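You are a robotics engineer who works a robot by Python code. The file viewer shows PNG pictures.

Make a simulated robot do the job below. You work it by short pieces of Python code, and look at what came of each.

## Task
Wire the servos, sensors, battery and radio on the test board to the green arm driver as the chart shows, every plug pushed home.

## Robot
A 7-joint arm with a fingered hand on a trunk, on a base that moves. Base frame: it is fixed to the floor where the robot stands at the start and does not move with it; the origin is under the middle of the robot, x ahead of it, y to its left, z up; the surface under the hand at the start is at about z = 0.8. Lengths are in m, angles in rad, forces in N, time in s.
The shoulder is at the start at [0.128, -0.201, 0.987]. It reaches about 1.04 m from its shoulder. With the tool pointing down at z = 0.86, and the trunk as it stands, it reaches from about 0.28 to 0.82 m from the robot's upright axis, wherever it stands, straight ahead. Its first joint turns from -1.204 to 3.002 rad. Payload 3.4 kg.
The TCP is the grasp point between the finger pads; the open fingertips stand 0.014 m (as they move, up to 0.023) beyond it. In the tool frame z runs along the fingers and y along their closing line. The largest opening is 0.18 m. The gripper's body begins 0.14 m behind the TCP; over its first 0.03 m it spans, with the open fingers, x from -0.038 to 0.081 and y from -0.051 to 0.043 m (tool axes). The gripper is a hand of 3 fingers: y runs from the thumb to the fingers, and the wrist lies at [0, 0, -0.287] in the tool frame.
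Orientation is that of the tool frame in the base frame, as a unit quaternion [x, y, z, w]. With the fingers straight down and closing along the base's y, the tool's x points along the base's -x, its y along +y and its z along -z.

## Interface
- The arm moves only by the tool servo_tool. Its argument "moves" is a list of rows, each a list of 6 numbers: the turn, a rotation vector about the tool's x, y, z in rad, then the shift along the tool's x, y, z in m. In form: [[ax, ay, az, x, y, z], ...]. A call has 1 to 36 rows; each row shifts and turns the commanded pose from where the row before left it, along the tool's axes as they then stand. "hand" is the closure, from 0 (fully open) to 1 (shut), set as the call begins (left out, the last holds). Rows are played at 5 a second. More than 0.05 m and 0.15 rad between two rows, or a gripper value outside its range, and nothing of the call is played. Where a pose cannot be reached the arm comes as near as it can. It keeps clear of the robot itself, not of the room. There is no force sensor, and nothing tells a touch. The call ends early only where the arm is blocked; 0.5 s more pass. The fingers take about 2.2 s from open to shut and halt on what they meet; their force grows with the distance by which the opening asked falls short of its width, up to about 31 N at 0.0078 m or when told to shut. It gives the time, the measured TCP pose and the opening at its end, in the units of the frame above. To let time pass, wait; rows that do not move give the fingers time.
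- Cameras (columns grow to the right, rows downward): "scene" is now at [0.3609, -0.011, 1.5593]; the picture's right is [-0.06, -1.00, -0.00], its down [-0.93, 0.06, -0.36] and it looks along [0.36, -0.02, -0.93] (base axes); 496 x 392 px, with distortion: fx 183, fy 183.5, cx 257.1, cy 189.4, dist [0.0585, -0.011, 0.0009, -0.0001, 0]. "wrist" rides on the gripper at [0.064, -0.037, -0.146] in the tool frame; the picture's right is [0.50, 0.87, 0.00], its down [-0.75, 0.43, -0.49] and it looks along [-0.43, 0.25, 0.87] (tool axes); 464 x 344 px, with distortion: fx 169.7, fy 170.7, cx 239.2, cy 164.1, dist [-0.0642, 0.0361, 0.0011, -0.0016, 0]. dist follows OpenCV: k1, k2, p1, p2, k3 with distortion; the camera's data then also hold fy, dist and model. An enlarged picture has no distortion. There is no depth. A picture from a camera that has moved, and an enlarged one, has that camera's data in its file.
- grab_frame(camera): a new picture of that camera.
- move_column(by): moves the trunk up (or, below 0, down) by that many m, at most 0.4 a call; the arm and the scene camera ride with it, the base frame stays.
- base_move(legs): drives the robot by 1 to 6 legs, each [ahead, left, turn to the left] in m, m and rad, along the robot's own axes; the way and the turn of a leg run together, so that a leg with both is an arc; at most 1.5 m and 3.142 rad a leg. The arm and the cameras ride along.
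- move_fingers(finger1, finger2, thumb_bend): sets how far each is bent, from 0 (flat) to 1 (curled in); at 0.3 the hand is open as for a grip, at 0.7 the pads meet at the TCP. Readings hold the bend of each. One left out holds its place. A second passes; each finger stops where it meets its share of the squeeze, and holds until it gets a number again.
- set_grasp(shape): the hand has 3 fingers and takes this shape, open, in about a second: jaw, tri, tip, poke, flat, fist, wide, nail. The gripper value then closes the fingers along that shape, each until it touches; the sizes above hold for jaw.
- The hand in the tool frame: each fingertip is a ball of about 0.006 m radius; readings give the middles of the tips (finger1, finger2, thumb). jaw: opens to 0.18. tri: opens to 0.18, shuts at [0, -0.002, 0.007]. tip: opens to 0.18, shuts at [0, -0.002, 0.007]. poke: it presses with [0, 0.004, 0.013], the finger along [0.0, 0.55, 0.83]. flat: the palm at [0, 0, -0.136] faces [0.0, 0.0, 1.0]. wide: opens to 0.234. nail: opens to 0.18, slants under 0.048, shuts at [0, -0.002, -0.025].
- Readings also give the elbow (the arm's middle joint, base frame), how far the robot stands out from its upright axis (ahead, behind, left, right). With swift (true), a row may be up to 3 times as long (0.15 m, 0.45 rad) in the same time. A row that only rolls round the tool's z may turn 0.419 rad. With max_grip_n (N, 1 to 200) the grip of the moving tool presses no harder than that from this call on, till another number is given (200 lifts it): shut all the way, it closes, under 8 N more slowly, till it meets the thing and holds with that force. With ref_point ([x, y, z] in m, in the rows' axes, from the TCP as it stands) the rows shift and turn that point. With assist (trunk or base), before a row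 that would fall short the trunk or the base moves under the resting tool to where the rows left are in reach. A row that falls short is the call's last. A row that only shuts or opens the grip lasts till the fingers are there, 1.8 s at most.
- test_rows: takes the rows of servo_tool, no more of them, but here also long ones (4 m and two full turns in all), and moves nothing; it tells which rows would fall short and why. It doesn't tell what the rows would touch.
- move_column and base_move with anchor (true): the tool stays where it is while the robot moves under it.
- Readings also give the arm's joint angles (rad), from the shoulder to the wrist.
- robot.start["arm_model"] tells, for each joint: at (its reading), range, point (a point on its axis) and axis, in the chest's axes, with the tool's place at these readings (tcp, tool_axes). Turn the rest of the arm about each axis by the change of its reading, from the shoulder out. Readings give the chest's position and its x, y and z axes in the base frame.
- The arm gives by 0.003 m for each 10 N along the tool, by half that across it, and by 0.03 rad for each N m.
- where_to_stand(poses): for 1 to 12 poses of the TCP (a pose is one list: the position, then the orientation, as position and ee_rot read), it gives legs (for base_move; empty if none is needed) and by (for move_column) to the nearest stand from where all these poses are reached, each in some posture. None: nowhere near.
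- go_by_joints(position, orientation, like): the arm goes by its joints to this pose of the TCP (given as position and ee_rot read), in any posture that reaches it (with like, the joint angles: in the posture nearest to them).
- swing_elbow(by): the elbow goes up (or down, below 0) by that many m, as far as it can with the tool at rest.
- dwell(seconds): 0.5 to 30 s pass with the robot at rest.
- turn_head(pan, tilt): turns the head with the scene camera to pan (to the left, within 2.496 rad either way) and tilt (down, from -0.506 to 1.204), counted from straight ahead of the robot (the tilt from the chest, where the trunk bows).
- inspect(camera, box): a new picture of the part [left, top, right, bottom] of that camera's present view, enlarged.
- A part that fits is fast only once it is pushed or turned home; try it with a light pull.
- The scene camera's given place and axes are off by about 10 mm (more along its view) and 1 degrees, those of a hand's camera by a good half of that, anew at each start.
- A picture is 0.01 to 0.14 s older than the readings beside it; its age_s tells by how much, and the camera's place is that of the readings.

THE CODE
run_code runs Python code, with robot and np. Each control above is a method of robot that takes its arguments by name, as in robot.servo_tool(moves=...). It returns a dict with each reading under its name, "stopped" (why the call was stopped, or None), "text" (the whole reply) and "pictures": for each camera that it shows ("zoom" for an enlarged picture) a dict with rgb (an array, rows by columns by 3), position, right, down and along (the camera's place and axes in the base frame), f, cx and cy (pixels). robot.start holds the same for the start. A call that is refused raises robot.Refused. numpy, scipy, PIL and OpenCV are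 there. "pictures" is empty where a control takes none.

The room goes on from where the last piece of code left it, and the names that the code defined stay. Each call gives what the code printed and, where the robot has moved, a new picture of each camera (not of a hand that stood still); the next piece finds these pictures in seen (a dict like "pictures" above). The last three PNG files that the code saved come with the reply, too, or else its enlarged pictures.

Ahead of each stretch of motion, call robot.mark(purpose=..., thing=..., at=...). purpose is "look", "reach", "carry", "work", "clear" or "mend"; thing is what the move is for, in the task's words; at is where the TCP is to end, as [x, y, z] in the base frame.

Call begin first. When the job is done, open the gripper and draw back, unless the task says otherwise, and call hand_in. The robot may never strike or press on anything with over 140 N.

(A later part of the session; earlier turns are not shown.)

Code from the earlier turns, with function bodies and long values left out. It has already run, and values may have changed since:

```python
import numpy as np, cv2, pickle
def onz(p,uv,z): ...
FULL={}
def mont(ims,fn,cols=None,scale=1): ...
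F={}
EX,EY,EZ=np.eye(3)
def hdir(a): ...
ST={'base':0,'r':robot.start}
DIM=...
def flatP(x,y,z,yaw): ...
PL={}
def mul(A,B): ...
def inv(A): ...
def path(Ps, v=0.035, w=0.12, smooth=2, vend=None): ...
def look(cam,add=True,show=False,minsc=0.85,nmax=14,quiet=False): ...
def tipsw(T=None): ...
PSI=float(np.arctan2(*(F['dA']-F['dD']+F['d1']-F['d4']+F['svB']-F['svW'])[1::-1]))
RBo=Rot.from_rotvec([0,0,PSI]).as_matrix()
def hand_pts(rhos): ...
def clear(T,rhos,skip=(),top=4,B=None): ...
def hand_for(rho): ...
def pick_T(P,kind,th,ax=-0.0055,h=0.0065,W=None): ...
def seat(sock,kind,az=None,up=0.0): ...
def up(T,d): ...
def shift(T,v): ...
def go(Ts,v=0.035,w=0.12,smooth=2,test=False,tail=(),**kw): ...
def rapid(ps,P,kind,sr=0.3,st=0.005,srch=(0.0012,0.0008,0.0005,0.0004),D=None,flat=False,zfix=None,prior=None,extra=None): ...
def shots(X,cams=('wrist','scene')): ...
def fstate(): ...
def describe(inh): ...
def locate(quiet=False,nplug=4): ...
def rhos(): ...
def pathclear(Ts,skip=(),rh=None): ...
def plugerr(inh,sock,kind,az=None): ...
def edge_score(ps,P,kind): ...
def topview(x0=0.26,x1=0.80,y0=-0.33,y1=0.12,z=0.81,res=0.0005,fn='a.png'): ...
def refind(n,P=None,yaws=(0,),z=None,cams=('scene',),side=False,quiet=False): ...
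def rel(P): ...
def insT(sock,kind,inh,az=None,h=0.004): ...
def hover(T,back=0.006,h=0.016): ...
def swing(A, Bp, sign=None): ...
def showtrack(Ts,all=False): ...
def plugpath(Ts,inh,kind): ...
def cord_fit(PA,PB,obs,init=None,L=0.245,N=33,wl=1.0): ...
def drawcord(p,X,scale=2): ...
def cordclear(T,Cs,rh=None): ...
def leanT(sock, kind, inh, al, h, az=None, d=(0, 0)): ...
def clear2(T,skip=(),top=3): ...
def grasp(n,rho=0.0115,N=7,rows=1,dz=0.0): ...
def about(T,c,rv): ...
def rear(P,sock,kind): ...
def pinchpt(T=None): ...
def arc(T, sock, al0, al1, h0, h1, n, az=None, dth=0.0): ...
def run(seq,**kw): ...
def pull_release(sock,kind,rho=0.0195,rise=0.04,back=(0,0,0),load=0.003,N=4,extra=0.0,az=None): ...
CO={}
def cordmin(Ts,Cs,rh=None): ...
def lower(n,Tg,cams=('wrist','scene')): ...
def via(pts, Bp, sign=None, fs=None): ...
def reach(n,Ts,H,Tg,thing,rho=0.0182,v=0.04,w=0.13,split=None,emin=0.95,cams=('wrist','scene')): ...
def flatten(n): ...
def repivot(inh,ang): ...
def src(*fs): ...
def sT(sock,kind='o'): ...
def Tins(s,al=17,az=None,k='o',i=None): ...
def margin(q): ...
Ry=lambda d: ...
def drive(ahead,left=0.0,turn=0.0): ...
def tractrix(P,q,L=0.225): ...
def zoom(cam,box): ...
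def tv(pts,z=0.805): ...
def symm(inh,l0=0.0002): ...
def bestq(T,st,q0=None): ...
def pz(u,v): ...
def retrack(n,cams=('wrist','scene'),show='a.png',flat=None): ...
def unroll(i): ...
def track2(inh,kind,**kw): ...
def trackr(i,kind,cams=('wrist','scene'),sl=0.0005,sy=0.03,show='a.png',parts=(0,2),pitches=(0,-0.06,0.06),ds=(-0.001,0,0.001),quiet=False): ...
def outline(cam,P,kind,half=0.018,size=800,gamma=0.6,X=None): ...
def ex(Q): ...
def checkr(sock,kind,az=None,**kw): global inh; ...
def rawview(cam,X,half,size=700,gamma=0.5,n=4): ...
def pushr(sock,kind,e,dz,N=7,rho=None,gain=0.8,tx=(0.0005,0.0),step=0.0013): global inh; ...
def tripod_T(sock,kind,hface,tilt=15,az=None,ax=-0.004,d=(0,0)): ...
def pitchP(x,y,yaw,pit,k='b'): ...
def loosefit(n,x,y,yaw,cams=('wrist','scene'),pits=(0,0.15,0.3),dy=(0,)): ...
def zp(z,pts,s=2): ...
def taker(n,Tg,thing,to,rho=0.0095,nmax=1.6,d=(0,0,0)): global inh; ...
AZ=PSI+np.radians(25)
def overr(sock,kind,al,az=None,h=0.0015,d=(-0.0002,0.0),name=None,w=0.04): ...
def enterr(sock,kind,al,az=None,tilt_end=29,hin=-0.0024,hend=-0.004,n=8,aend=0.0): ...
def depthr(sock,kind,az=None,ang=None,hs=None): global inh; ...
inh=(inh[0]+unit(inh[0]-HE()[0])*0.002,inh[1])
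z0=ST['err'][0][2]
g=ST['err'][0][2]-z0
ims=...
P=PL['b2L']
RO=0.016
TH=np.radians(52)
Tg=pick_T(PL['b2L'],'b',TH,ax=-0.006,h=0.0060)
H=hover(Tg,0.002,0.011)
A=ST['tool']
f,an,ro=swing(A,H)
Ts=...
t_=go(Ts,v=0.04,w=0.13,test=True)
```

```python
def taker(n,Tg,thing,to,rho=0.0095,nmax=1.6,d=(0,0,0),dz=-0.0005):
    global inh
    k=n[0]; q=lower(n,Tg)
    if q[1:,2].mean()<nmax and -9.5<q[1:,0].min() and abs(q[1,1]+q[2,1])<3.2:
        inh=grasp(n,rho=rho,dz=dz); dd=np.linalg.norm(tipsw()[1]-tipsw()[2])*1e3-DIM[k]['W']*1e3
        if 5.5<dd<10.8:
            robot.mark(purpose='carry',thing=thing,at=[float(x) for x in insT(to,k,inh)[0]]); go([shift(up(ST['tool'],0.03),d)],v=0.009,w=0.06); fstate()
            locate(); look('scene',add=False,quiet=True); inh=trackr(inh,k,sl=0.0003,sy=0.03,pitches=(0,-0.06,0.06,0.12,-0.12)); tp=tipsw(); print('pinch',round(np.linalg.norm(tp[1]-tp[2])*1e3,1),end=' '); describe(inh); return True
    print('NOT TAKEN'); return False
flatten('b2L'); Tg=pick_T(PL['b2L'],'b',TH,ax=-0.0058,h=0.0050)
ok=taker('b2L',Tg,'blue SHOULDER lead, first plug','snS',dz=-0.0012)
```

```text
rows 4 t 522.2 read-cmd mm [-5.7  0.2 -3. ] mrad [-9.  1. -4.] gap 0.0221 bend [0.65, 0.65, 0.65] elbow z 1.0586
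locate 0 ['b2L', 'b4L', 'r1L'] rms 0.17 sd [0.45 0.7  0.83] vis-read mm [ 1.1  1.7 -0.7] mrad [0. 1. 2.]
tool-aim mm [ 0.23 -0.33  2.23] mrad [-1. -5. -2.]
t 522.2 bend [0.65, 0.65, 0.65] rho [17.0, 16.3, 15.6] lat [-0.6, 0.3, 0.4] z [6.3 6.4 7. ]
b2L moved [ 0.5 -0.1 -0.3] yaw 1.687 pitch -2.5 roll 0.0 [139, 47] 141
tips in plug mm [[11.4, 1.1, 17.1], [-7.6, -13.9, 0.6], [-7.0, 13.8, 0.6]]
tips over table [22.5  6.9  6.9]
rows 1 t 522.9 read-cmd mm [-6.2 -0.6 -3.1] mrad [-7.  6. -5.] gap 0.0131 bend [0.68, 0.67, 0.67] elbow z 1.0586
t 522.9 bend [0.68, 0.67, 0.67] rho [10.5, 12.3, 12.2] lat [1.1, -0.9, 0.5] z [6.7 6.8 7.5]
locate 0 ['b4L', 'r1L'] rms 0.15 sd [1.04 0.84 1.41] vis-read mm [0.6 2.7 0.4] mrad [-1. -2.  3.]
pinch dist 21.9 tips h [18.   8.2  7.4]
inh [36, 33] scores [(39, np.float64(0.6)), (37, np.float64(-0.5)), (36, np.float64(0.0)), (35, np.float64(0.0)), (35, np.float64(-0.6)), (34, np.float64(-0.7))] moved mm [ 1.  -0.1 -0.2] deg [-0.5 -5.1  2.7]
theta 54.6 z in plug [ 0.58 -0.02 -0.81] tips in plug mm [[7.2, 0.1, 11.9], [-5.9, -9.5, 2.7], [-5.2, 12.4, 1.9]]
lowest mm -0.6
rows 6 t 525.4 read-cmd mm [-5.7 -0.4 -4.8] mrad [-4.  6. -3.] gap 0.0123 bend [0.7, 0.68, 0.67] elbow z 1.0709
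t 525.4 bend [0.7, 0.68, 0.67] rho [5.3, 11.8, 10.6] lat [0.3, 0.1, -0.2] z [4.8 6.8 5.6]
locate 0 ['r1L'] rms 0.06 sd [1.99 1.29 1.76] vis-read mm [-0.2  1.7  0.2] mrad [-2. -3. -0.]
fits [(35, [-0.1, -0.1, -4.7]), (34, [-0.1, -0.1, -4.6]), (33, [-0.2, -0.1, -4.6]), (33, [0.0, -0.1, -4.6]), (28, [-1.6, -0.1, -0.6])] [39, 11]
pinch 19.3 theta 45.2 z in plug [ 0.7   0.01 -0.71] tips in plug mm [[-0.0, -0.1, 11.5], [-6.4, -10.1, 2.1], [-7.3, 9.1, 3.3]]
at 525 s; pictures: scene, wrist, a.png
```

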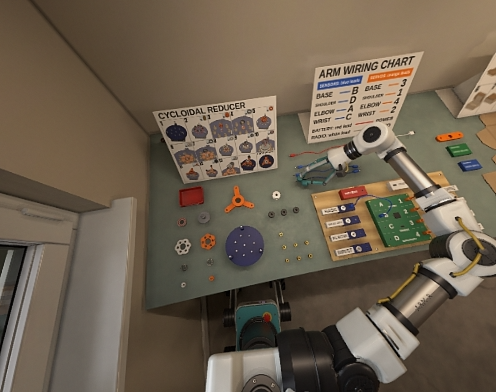

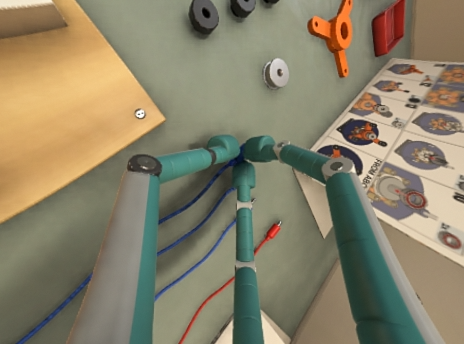

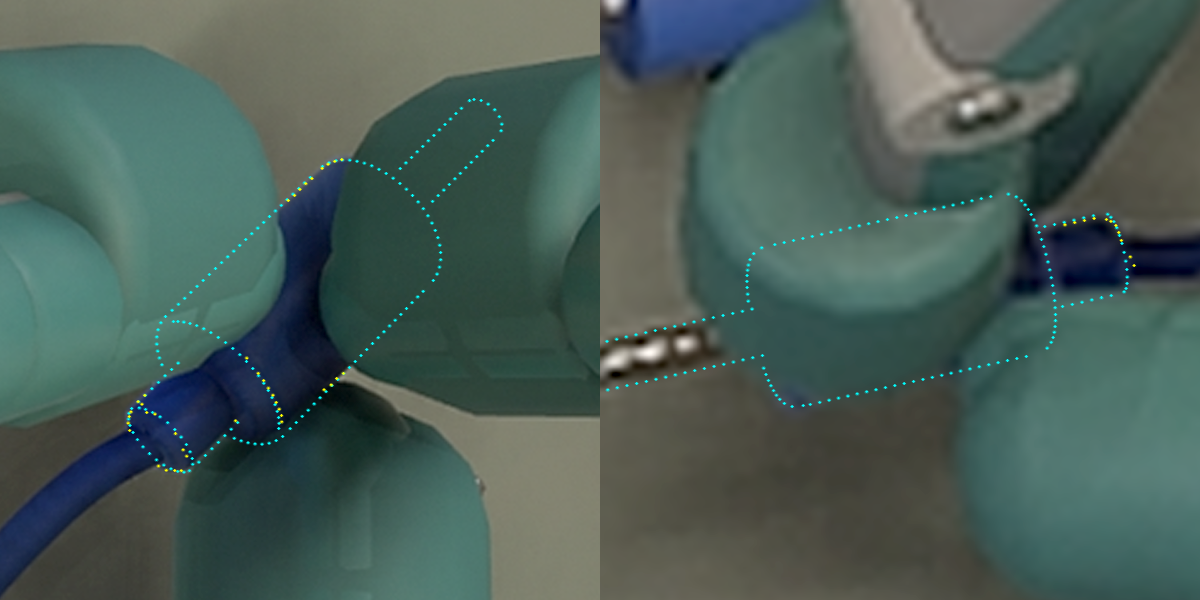

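```python
p=FULL['scene']; print([onz(p,np.array(uv,float),0.80).round(3) for uv in [(185,181),(273,168),(276,195)]])
AL=np.radians(12); Bp=leanT('snS','b',inh,AL,0.006)
Ts=via([(0.572,0.40,0.862),(0.552,0.462,0.875),(0.48,0.415,0.89),(0.42,0.30,0.905),(0.398,0.195,0.905),(0.398,0.165,0.882)],Bp,fs=[0.03,0.12,0.35,0.7,0.97,1.0])
print(pathclear(Ts),cordmin(Ts,list(CO.values())),plugpath(Ts,inh,'b')); t_=go(Ts,v=0.028,w=0.12,test=True); print(t_); showtrack(Ts,True)
Hp=np.concatenate([hand_pts(rhos())[0]@T[1].T+T[0] for T in Ts[:3]]); print(Hp[:,0].max(),Hp[:,1].max(),Hp[Hp[:,1]>0.44][:,0].max())
```

```text
[array([0.625, 0.854, 0.8  ]), array([0.661, 0.456, 0.8  ]), array([0.529, 0.457, 0.8  ])]
swing, roll [  50. -101.]
(((15.4, 'shaftS', 'f2.47'), 52), 53) (41.4, 'f2.0', 44) (0.0056, 'sensorS', 27, 28)
every row is in reach
[-0.6   2.21  0.84  1.42 -0.54  1.3   2.62] 0.0 elbow [0.258 0.082 1.111] wrist [0.59  0.222 1.103]
[-0.45  2.28  0.74  1.62 -0.53  1.11  2.6 ] 0.0 elbow [0.251 0.097 1.152] wrist [0.551 0.296 1.125]
[-0.09  2.1   0.57  1.94 -0.79  1.06  2.44] 0.0 elbow [0.157 0.051 1.162] wrist [0.431 0.282 1.155]
[ 0.44  1.68  0.43  2.15 -1.24  1.45  2.05] 0.0 elbow [ 0.066 -0.006  1.044] wrist [0.303 0.228 1.172]
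[ 0.4   1.27  0.82  2.22 -1.56  1.91  1.46] 0.0 elbow [0.065 0.001 0.897] wrist [0.236 0.174 1.157]
[ 0.23  1.18  0.97  2.21 -1.64  1.9   1.28] 0.0 elbow [0.042 0.009 0.865] wrist [0.232 0.15  1.132]
[ 0.1   1.16  1.04  2.24 -1.66  1.83  1.26] 0.0 elbow [0.021 0.011 0.859] wrist [0.233 0.149 1.111]
max ik err mm 0.0
0.6304502588647408 0.4685281101106869 0.5789893327563633
at 525 s; pictures: scene, wrist
```

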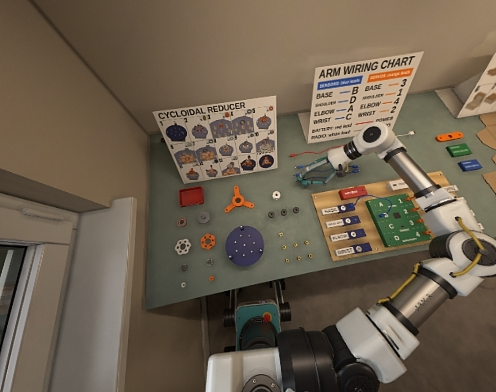

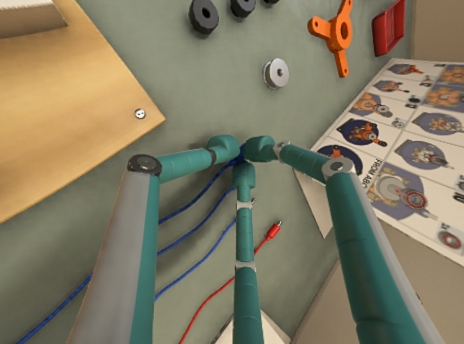

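```python
PL.pop('b2R',None); go(Ts,v=0.028,w=0.12); fstate(); e=checkr('snS','b'); im=topview(0.33,0.72,0.0,0.48,0.805,0.0005,'c.png')
```

```text
rows 23 t 530.6 read-cmd mm [-6.7  1.  -2.4] mrad [-5.  4. -3.] gap 0.0106 bend [0.7, 0.68, 0.67] elbow z 0.9038
t 530.6 bend [0.7, 0.68, 0.67] rho [6.8, 10.6, 12.3] lat [-0.1, -0.9, 0.8] z [5.2 7.3 6.9]
locate 4 ['snlS', 'batT'] rms 0.33 sd [0.15 0.22 0.17] vis-read mm [-0.   0.6 -1.6] mrad [ 2. -2.  1.]
fits [(57, [-3.0, -1.4, 0.0]), (56, [-2.8, -1.3, 0.0]), (55, [-3.7, -1.6, -0.0]), (54, [-3.3, -1.5, -0.0]), (54, [-2.9, -1.3, 0.0])] [44, 44]
pinch 20.7 theta 52.0 z in plug [ 0.62 -0.02 -0.79] tips in plug mm [[1.9, 0.2, 11.8], [-6.1, -9.3, 3.2], [-6.3, 11.4, 2.9]]
rear off mm [6.76 0.81] gap if upright 18.55
snS tip off mm [-4.12 -1.27] tip h 6.65 face h 19.09 tilt/yaw deg [-3.6 19.2  0.5]
at 531 s; pictures: scene, wrist, a.png, c.png
```

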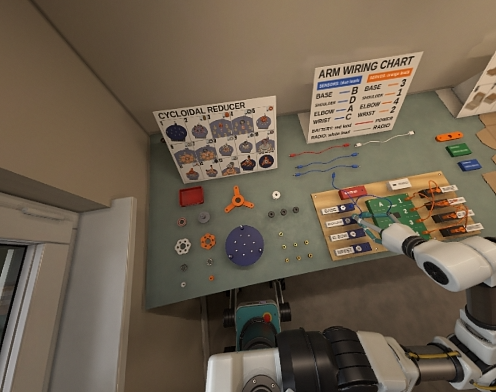

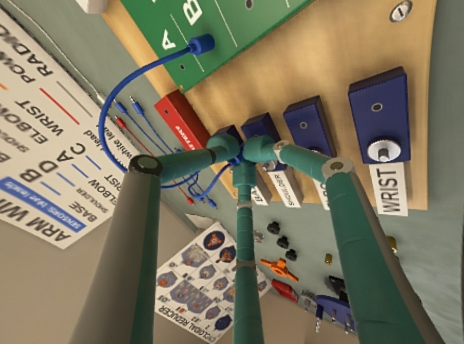

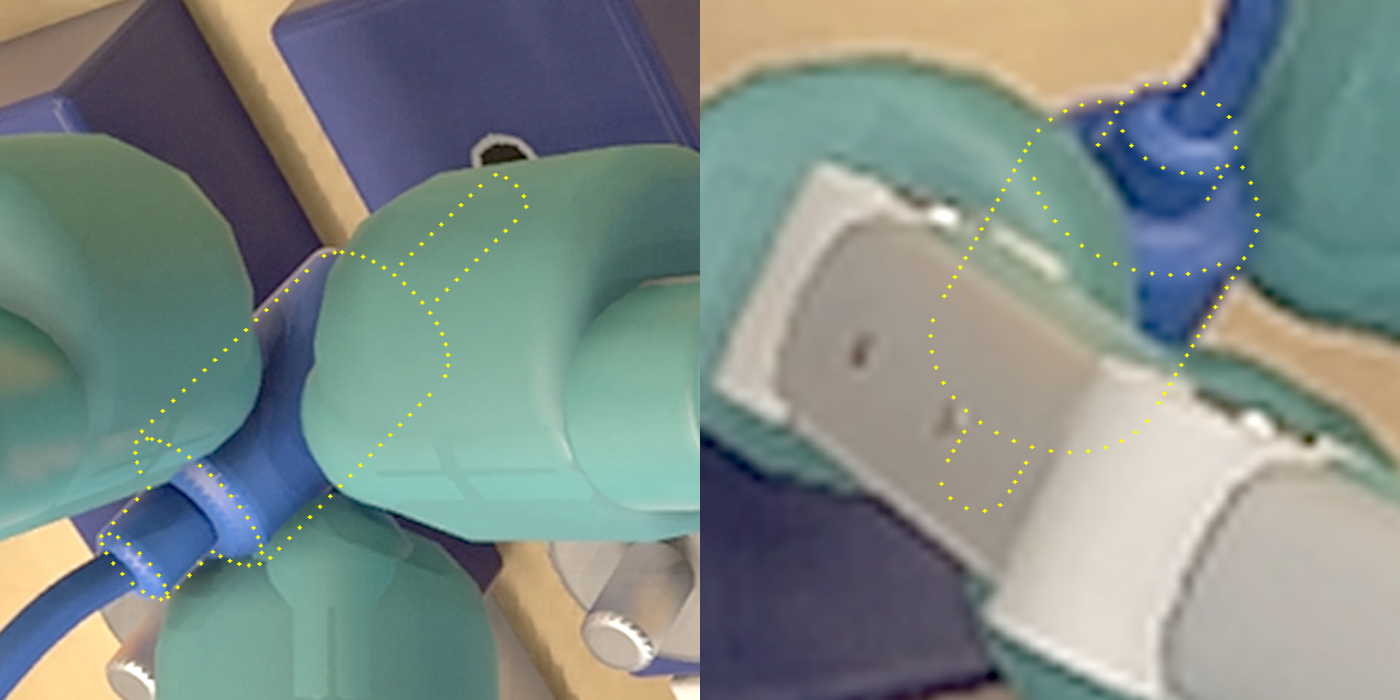

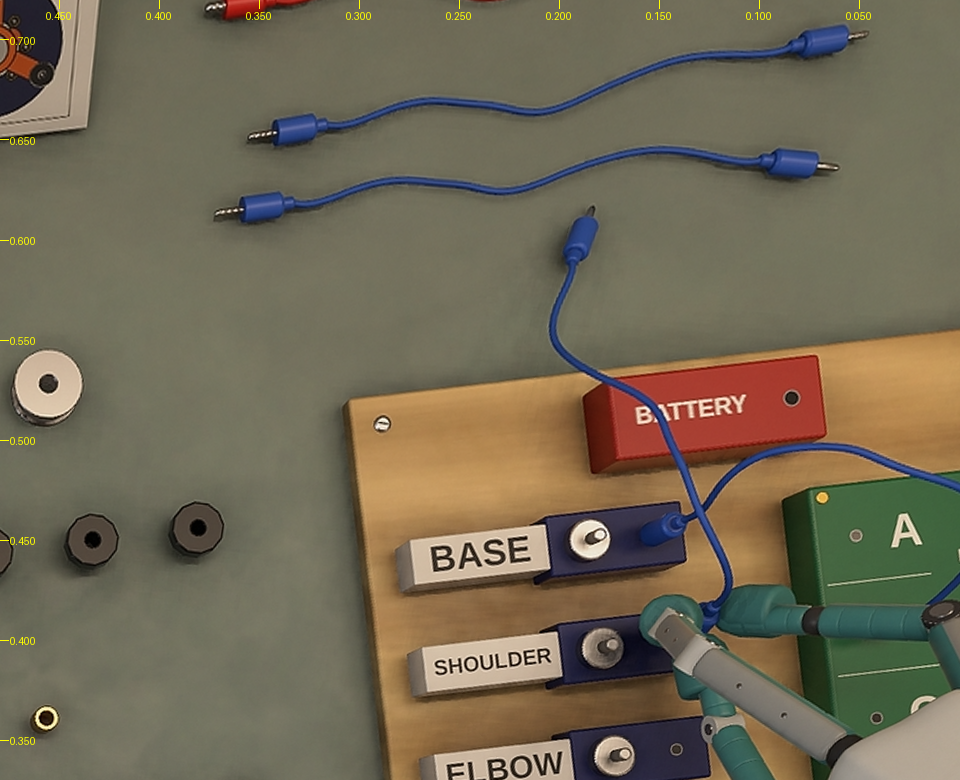

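```python
inh=trackr(inh,'b',sl=0.0003,sy=0.02,show=None,pitches=(0,-0.04,0.04,0.08,-0.08)); describe(inh); plugerr(inh,'snS','b')
AL=np.radians(16); e=overr('snS','b',AL,h=0.002,name='SHOULDER sensor jack')
```

```text
fits [(59, [0.1, 0.1, -0.0]), (58, [-0.1, 0.0, -0.0]), (57, [-0.3, -0.1, 0.0]), (57, [-0.2, -0.1, 0.0]), (57, [-0.0, 0.0, -0.0])] [45, 50]
theta 52.4 z in plug [ 0.61 -0.02 -0.79] tips in plug mm [[1.9, 0.2, 11.8], [-6.1, -9.3, 3.2], [-6.3, 11.4, 2.9]]
snS tip off mm [-4.28 -1.31] tip h 6.65 face h 19.06 tilt/yaw deg [-3.7 19.6  0.5]
rows 5 t 532.0 read-cmd mm [-6.4  1.  -2.2] mrad [-6.  3. -1.] gap 0.0122 bend [0.7, 0.68, 0.67] elbow z 0.8802
t 532.0 bend [0.7, 0.68, 0.67] rho [5.6, 12.1, 10.5] lat [0.9, 0.5, -0.7] z [4.4 6.7 6. ]
locate 4 ['snlS', 'batT'] rms 0.42 sd [0.13 0.2  0.16] vis-read mm [ 0.4  1.2 -1.1] mrad [-1. -2.  1.]
fits [(53, [0.3, 1.4, 0.6]), (51, [0.4, 1.4, 0.6]), (51, [0.2, 1.3, 0.6]), (51, [0.5, 1.4, 0.6]), (50, [0.3, 1.4, 0.6])] [42, 42]
pinch 19.0 theta 52.2 z in plug [ 0.61  0.   -0.79] tips in plug mm [[1.1, -0.4, 11.8], [-7.0, -9.7, 2.6], [-7.0, 9.3, 3.5]]
rear off mm [10.    0.53] gap if upright 16.51
snS tip off mm [0.96 1.77] tip h 3.18 face h 15.88 tilt/yaw deg [ 2.1 15.8 -0.3]
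[(14.2, 'shaftS', 'f2.47'), (18.9, 'sensorS', 'f1.47'), (23.4, 'sensorE', 'f1.49')]
at 532 s; pictures: scene, wrist, a.png
```

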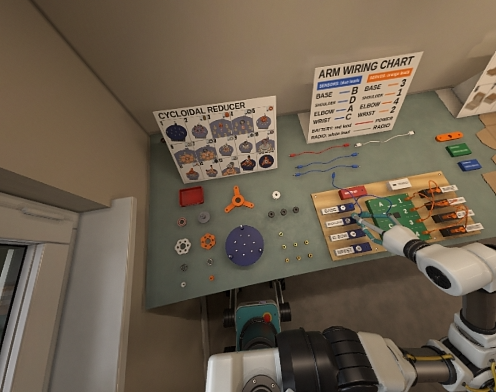

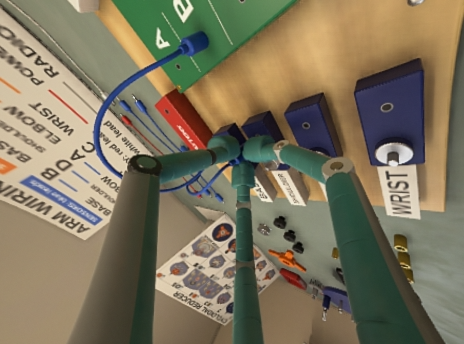

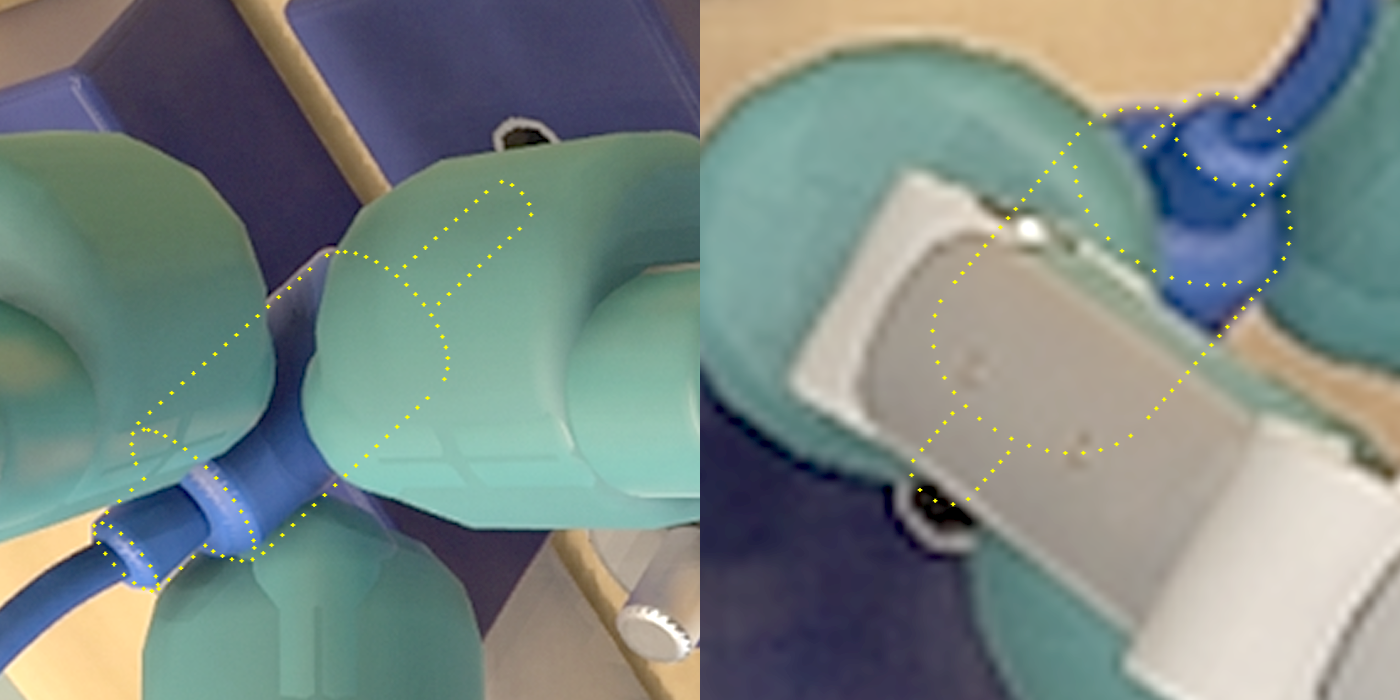

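```python
def enter2(sock,kind,al0,al,az=None,h0=0.003,hin=-0.0022,hend=-0.0058,n=5,aend=-1.0,dth=0.0,d=(0,0)):
    u=RBo.T@hdir(PSI if az is None else az); d=np.array(d)
    seq=[leanT(sock,kind,inh,al0+(al-al0)*s,h0+(0.001-h0)*s,az,d=d) for s in ((0.35,0.7,1.0) if abs(al-al0)>0.03 else (1.0,))]
    seq+=[leanT(sock,kind,inh,al,h,az,d=d) for h in (-0.0002,hin*0.55,hin)]; seq+=arc(seq[-1],sock,al,np.radians(aend),hin,hend,n,az,dth)
    print(clear2(seq[-1])); run(seq); fstate(); return depthr(sock,kind,az=az)
z0=ST['err'][0][2]; Ps,h,e=enter2('snS','b',AL,np.radians(8),d=(-0.0002,-0.0002)); Z0=z0
```

```text
[(8.3, 'shaftS', 'f2.47'), (9.0, 'sensorE', 'f1.49'), (11.3, 'sensorS', 'f1.47')]
rows 11 t 535.0 read-cmd mm [-6.9 -0.1 -2.4] mrad [-6.  3. -3.] gap 0.0121 bend [0.71, 0.68, 0.67] elbow z 0.8295
t 535.0 bend [0.71, 0.68, 0.67] rho [4.0, 11.7, 10.5] lat [0.3, -0.6, -0.7] z [4.  7.1 6. ]
locate 5 ['snlE', 'snlS', 'batT'] rms 0.4 sd [0.06 0.12 0.1 ] vis-read mm [ 0.6  1.9 -0.9] mrad [-0. -1.  1.]
snS face h 8.82 expected 7.6 tilt [-3.  -0.8] [32, 40] [(41, np.float64(8.8)), (40, np.float64(8.7)), (40, np.float64(8.8)), (35, np.float64(6.7)), (33, np.float64(7.6)), (32, np.float64(9.4))]
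rear off mm [-1.61 -0.44] gap if upright 8.84
theta 41.1 z in plug [ 0.75  0.01 -0.66] tips in plug mm [[-1.3, 0.5, 11.8], [-4.9, -9.7, 2.8], [-6.4, 9.5, 3.1]]
[(8.7, 'shaftS', 'f2.47'), (10.3, 'sensorE', 'f1.49'), (12.0, 'sensorS', 'f1.47')]
at 535 s; pictures: scene, wrist, a.png
```

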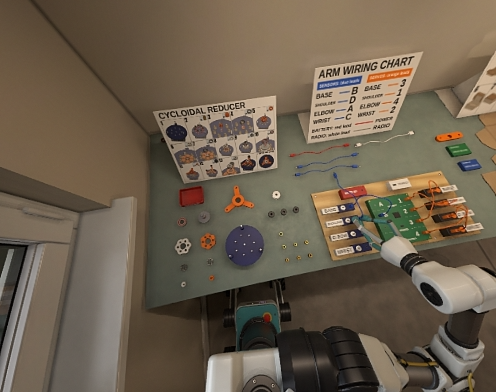

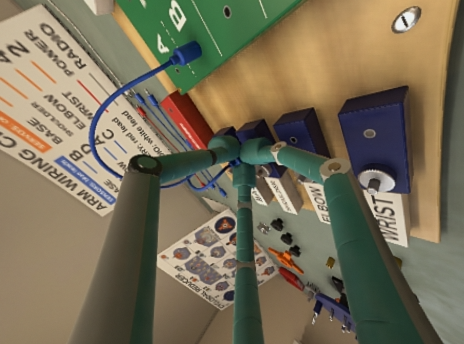

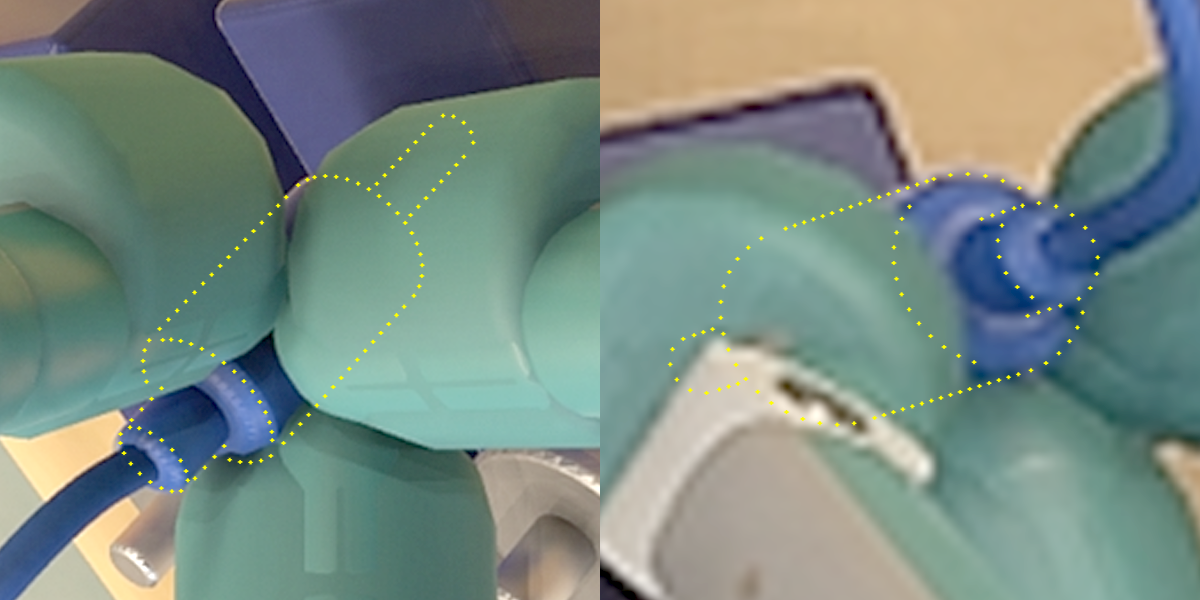

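```python
def regrip(sock,kind,h,tilt=16,az=None,ro=0.0160,ax=-0.0045,w=0.1):
    global inh,Z0
    T3=tripod_T(sock,kind,h,tilt,az,ax); A=ST['tool']; Cs=list(CO.values())
    c1=clear(T3,[ro]*3,top=2); c2=clear(up(T3,-h-0.004),[0.0105]*3,top=2); cm=min(cordmin([T3],Cs,[ro]*3)[0],cordclear(up(T3,-h-0.004),Cs,[0.0105]*3)[0]); t_=go([T3],v=0.006,w=w,test=True); print(c1,c2,cm,t_)
    if not t_.startswith('every') or c1[0][0]<2 or c2[0][0]<0.5: print('NOT MOVED'); return None
    Ps=mul(A,inh); run([A,A]+path([A,T3],0.006,w,1),hand=hand_for(ro),max_grip_n=7); fstate(); Z0=ST['err'][0][2]; inh=unroll(mul(inv(T3),Ps))
    return depthr(sock,kind,ang=0.1,hs=(h-0.001,h+0.001))
r_=regrip('snS','b',h)
if r_: Ps,h,e=r_
```

```text
[(7.5, 'shaftS', 'f2.47'), (13.1, 'sensorS', 'f1.0')] [(1.8, 'sensorS', 'f1.0'), (3.9, 'shaftS', 'f2.49')] 21.6 every row is in reach
rows 9 t 538.0 read-cmd mm [-6.1  1.6 -1.4] mrad [-2.  7. -5.] gap 0.021 bend [0.66, 0.66, 0.65] elbow z 0.9757
t 538.0 bend [0.66, 0.66, 0.65] rho [15.6, 16.4, 16.4] lat [0.4, -0.1, -0.4] z [7.7 7.4 6.8]
locate 4 ['snlE', 'snlS'] rms 0.46 sd [0.21 0.22 0.11] vis-read mm [-0.7 -0.4 -2.3] mrad [ 0. -3.  2.]
snS face h 8.72 expected 8.5 tilt [ 4.8 -1.6] [79, 71] [(102, np.float64(8.7)), (101, np.float64(8.7)), (80, np.float64(8.4)), (51, np.float64(6.9)), (50, np.float64(8.2)), (49, np.float64(9.1))]
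rear off mm [ 2.48 -0.91] gap if upright 8.76
theta 20.8 z in plug [ 0.93  0.02 -0.36] tips in plug mm [[2.1, -0.6, 16.9], [-6.2, -14.6, -5.1], [-7.6, 13.6, -5.3]]
[(7.1, 'shaftS', 'f2.47'), (12.2, 'sensorS', 'f1.0'), (15.1, 'knobS', 'f2.0')]
at 538 s; pictures: scene, wrist, a.png
```

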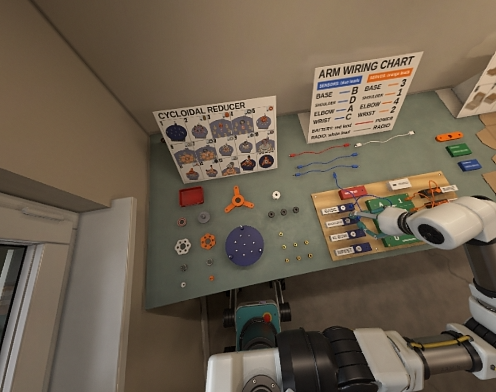

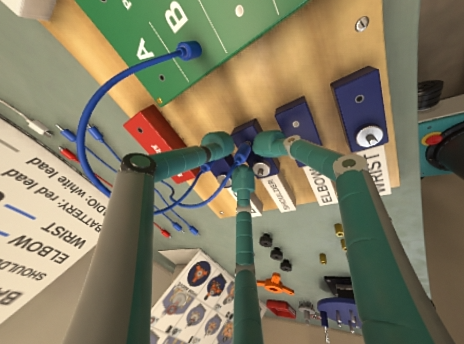

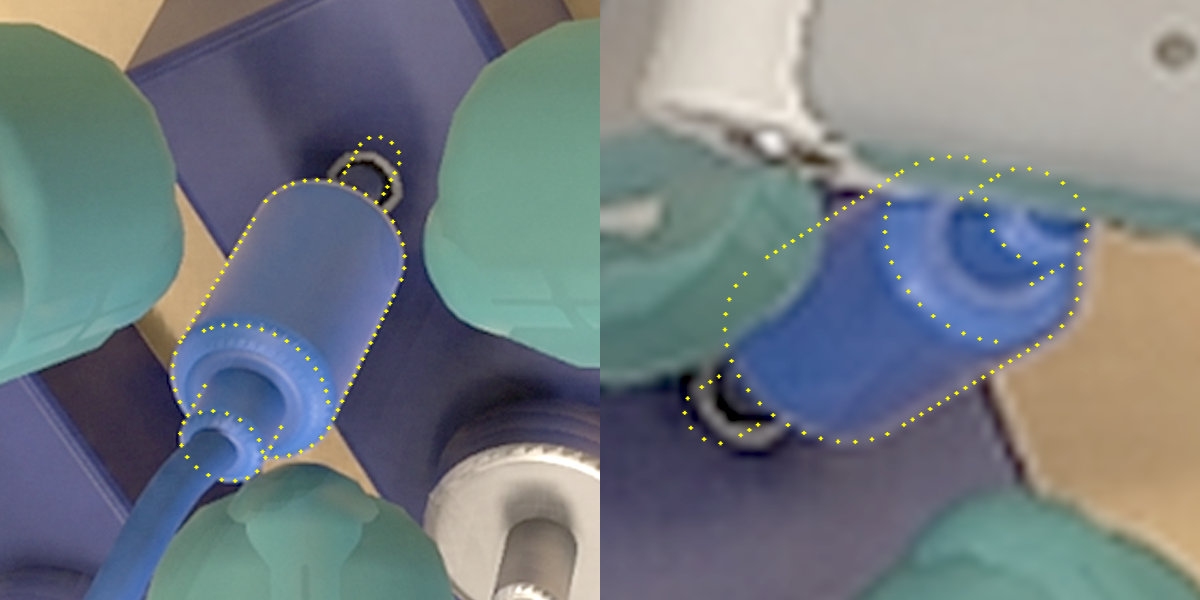

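```python
def drivehome(sock,kind,h,tilt=16,az=None,ax=-0.0045,extra=0.0035,rho=0.0068,N=16,d=(0.0005,0.0)):
    global inh
    T3=tripod_T(sock,kind,h,tilt,az,ax,d); run([T3],hand=hand_for(rho),max_grip_n=N); fstate(); dz=h+0.0009+extra; n=int(np.ceil(dz/0.0014))
    inh=unroll(mul(inv(T3),seat(sock,kind,az,h))); run([up(T3,-z) for z in np.arange(1,n+1)*dz/n]); fstate(); g=ST['err'][0][2]-Z0; print('arm gives',round(g*1e3,1))
    return depthr(sock,kind,hs=(-0.001,0.0003,0.0016,0.003))
Ps,h,e=drivehome('snS','b',h)
```

```text
rows 1 t 538.8 read-cmd mm [-7.5  0.6 -3.1] mrad [-5.  8.  1.] gap 0.0065 bend [0.68, 0.67, 0.69] elbow z 0.9793
t 538.8 bend [0.68, 0.67, 0.69] rho [10.3, 12.2, 11.3] lat [0.4, -0.1, -0.2] z [7.9 7.9 8.2]
rows 10 t 541.6 read-cmd mm [-8.2  0.7  2.4] mrad [-7.  1.  1.] gap 0.0098 bend [0.7, 0.69, 0.68] elbow z 0.9721
t 541.6 bend [0.7, 0.69, 0.68] rho [6.8, 10.1, 10.2] lat [0.1, -0.1, 0.7] z [5.4 6.2 6.5]
arm gives 3.9
locate 4 ['snlE', 'snlS'] rms 0.32 sd [0.17 0.21 0.12] vis-read mm [ 0.2  1.  -1.5] mrad [1. 1. 1.]
snS face h 1.39 expected 0.2 tilt [-0.6 -1.4] [29, 27] [(27, np.float64(1.4)), (25, np.float64(2.2)), (25, np.float64(2.1)), (24, np.float64(5.8))]
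rear off mm [-0.27 -0.7 ] gap if upright 1.39
theta 15.6 z in plug [ 0.96  0.03 -0.27] tips in plug mm [[-3.0, -1.2, 7.3], [-5.1, -9.9, -4.2], [-5.2, 8.0, -3.8]]
[(5.1, 'shaftS', 'f2.48'), (8.5, 'sensorS', 'f1.0'), (10.8, 'sensorS', 'th.0')]
at 542 s; pictures: scene, wrist, a.png
```

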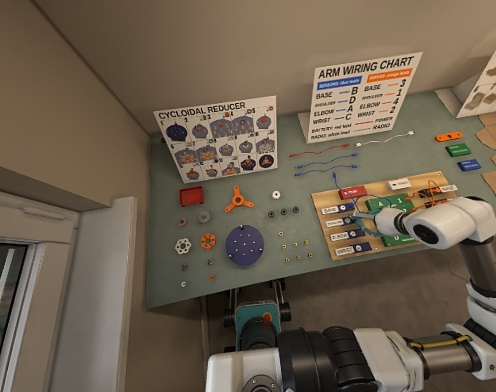

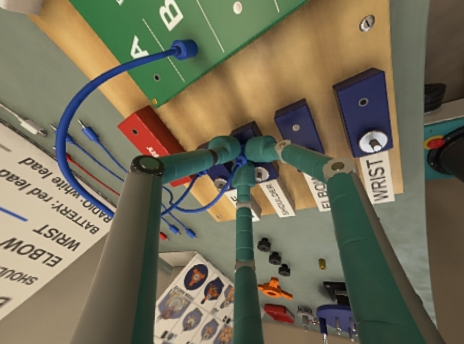

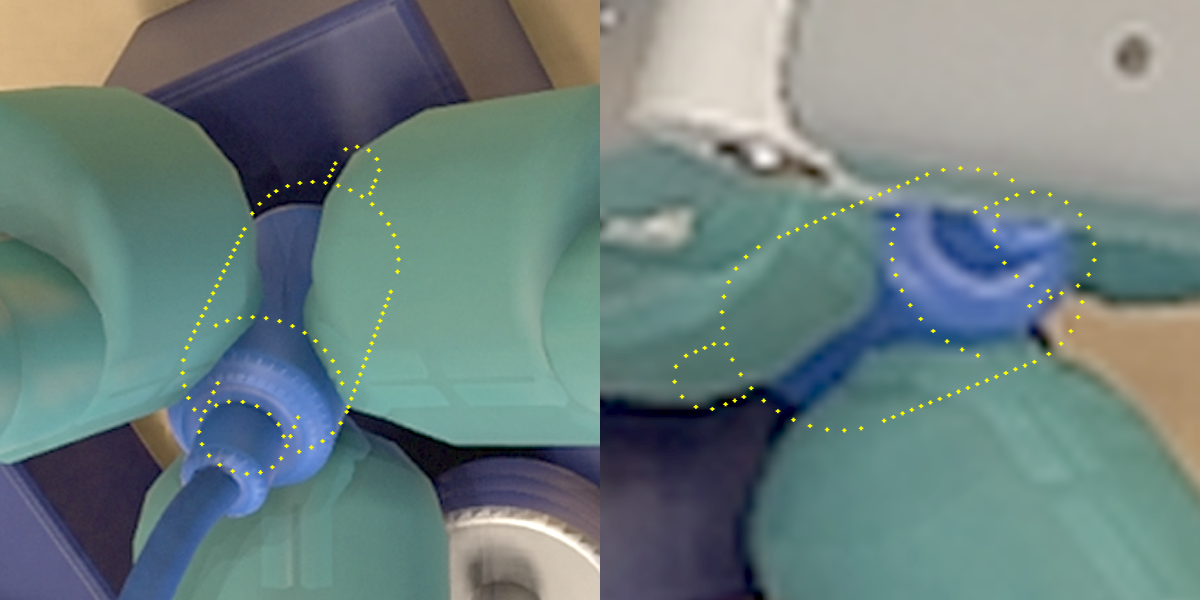

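```python
def scanr(sock,kind,hs,leans=(0.0,0.07,0.14),na=8,sg=0.0005,top=8):
    D=DIM[kind]; ST['parts']=(0,2); ps=shots(seat(sock,kind,None,np.mean(hs))[0],('wrist','scene')); c=[]
    for p in ps: p.pop('occ',None)
    def ex(Q):
        a=Q[1][:,0]; cc=Q[0]+a*(F[sock][2]-Q[0][2])/a[2]; return np.repeat((cc-F[sock])[:2]/sg/4,16)
    P=mul(ST['tool'],inh); az=np.arctan2(-P[1][1,2],-P[1][0,2])
    for h in hs:
        for t in leans:
            for a in (np.arange(na)*2*np.pi/na if t else [0]):
                S=about(seat(sock,kind,az,h),F[sock],hdir(a)*t); c.append((edge_score(ps,S,kind),S))
    c.sort(key=lambda a:-a[0]); out=[]
    for _,S in c[:top]:
        Pc,info,E=rapid(ps,S,kind,extra=ex,srch=(0.0012,0.0008,0.0005,0.0004),st=0.01); out.append((edge_score(ps,Pc,kind),Pc))
    out.sort(key=lambda a:-a[0]); fh=lambda Q:(Q[0]+Q[1][:,0]*D['L']/2-F[sock])[2]
    print([(round(o[0]),round(float(fh(o[1]))*1e3,1),np.degrees(-o[1][1][:,0]@RBo)[:2].round(1).tolist()) for o in out[:6]]); Ps=out[0][1]
    mont([outline('wrist',Ps,kind,0.022,600,X=Ps[0]+Ps[1][:,0]*0.002),outline('scene',Ps,kind,0.018,600,X=Ps[0])],'a.png'); return Ps,fh(Ps),rear(Ps,sock,kind)
Ps,h,e=scanr('snS','b',np.arange(-0.001,0.010,0.0012),leans=(0,0.04,0.08,0.13)); rel(Ps)
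```

```text
[(37, 3.2, [2.9, 2.2]), (36, 3.5, [1.1, 1.0]), (35, 3.2, [0.1, 0.3]), (35, 3.5, [1.7, 1.3]), (29, 3.7, [-8.6, 2.4]), (24, 1.4, [-2.0, -0.3])]
rear off mm [1.44 0.74] gap if upright 3.26
tips in plug mm [[-0.7, -0.7, 8.5], [-4.0, -8.7, -3.3], [-3.0, 9.2, -2.1]]
at 542 s; pictures: a.png
```

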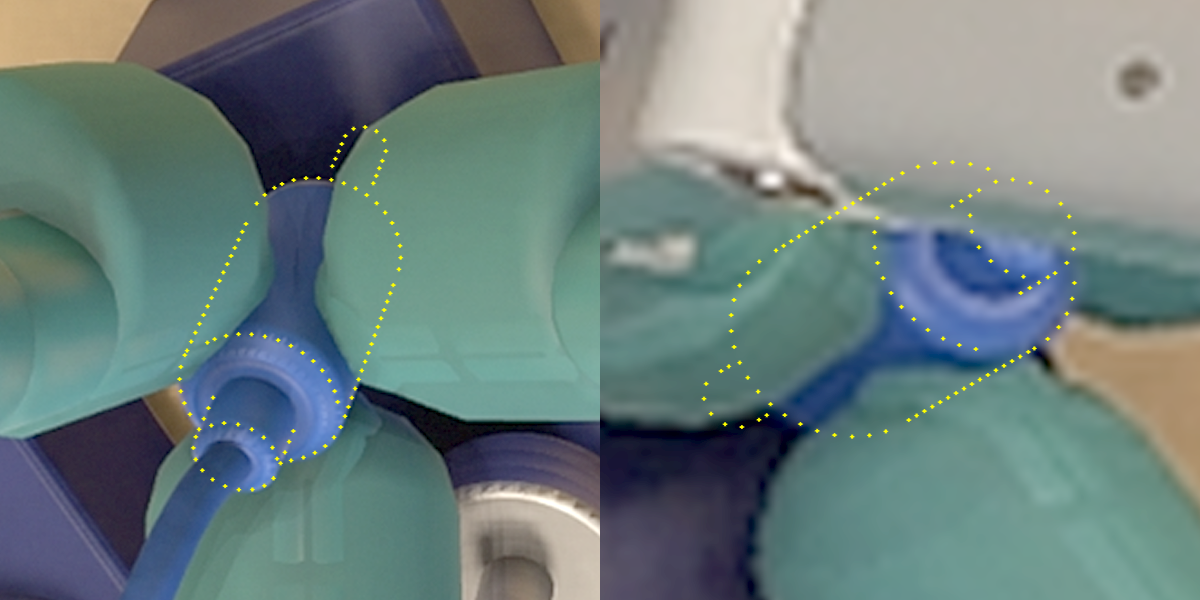

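```python
inh=unroll(mul(inv(ST['tool']),Ps))
A=ST['tool']; d=RBo@np.array([-0.0007,-0.0004,0]); run([shift(A,d)]+[shift(A,d-EZ*z) for z in (0.0013,0.0026,0.0039,0.0052)],max_grip_n=18); fstate(); print('arm gives',round((ST['err'][0][2]-Z0)*1e3,1))
locate(); look('scene',add=False,quiet=True); Ps,h,e=scanr('snS','b',np.arange(-0.0015,0.005,0.001),leans=(0,0.03)); rel(Ps); print(clear2(ST['tool']))
```

```text
rows 5 t 543.0 read-cmd mm [-7.3  0.6  3.3] mrad [-7.  1.  1.] gap 0.0103 bend [0.7, 0.69, 0.68] elbow z 0.9699
t 543.0 bend [0.7, 0.69, 0.68] rho [7.2, 10.1, 10.2] lat [-0.3, -0.1, 0.7] z [4.9 6.2 6.5]
arm gives 4.8
locate 4 ['snlE', 'snlS'] rms 0.29 sd [0.17 0.2  0.11] vis-read mm [-0.2  1.3 -1.5] mrad [ 2. -2.  1.]
[(38, -1.2, [2.0, 0.5]), (38, -1.3, [2.2, 0.7]), (37, -1.2, [1.9, 0.4]), (22, 2.8, [0.2, -3.2]), (21, 2.8, [0.1, -3.3]), (20, 2.0, [-0.2, -2.2])]
rear off mm [1.18 0.25] gap if upright -1.19
tips in plug mm [[-1.3, 0.2, 9.2], [-3.9, -8.9, -2.7], [-3.4, 9.0, -2.5]]
[(3.4, 'shaftS', 'f2.49'), (4.6, 'sensorS', 'f1.0'), (6.5, 'sensorS', 'th.0')]
at 543 s; pictures: scene, wrist, a.png
```

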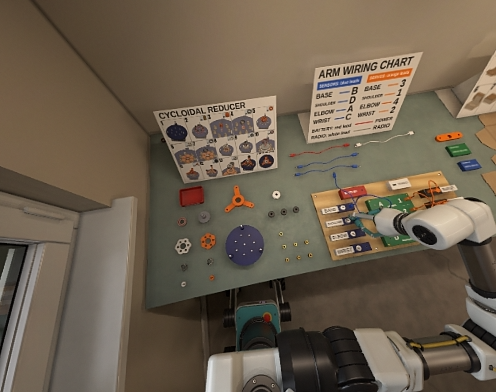

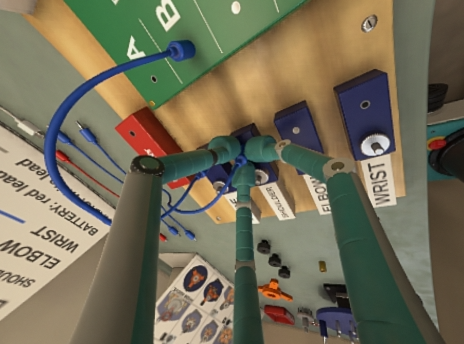

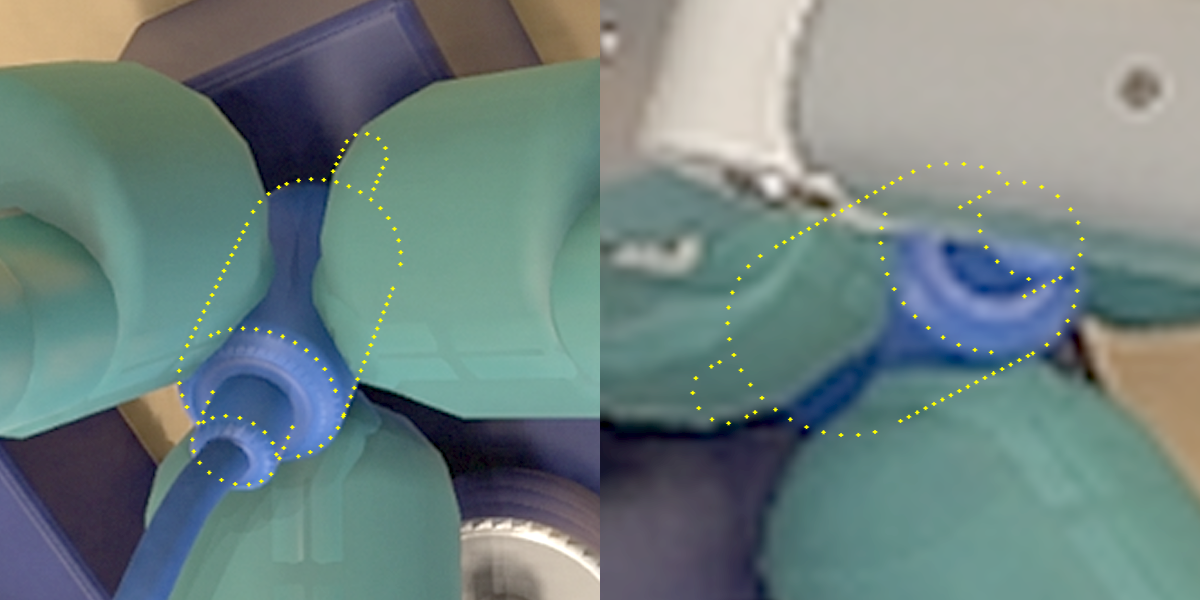

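```python
def finish(sock,kind,az=None,extra=0.0013,rho=0.0142,rise=0.048,back=0.014,gmin=0.0007):
    z0=ST['err'][0][2]; A=ST['tool']; run([up(A,-extra)]); g=ST['err'][0][2]-z0; print('extra give',round(g*1e3,1)); ST['tool']=up(A,g-extra)
    if g<gmin: print('NO STOP FELT'); locate(); return False
    load=float(np.clip(ST['err'][0][2]-Z0+0.0003,0.003,0.0065))
    Ps,h=pull_release(sock,kind,rho=rho,rise=rise,back=-hdir(PSI if az is None else az)*back,load=load,az=az)
    mont([outline('wrist',Ps,kind,0.018,600),outline('scene',Ps,kind,0.018,600)],'a.png'); return True
if finish('snS','b'): im=topview(0.30,0.72,-0.04,0.40,0.805,0.0005,'c.png')
```

```text
rows 1 t 543.5 read-cmd mm [-7.4  0.7  4.3] mrad [-8. -2.  1.] gap 0.01 bend [0.7, 0.69, 0.68] elbow z 0.9684
extra give 1.0
rows 4 t 544.9 read-cmd mm [-6.7  1.5 -1.4] mrad [-6.  3.  1.] gap 0.0093 bend [0.69, 0.68, 0.68] elbow z 0.9719
t 544.9 bend [0.69, 0.68, 0.68] rho [10.8, 11.0, 10.9] lat [-1.3, -1.6, 0.5] z [7.  6.9 6.6]
rows 7 t 547.5 read-cmd mm [-7.1  1.3 -3.2] mrad [-4.  4.  1.] gap 0.0164 bend [0.66, 0.66, 0.67] elbow z 0.9858
locate 6 ['snlS'] rms 0.56 sd [0.18 0.21 0.12] vis-read mm [ 0.7  0.7 -1.1] mrad [-0. -1.  1.]
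snS seated: face h mm -0.6 off [ 0.04 -0.08] tilt/yaw [-0.3  0.9  0.3] [58] scores [(37, np.float64(-0.6)), (36, np.float64(-0.6)), (25, np.float64(-3.3))]
snS seated: face h mm -1.31 off [0.51 0.07] tilt/yaw [-0.6  0.6  0.5] [58, 8] scores [(44, np.float64(-1.3)), (44, np.float64(-1.3)), (31, np.float64(-3.2))]
at 547 s; pictures: scene, wrist, a.png, c.png
```

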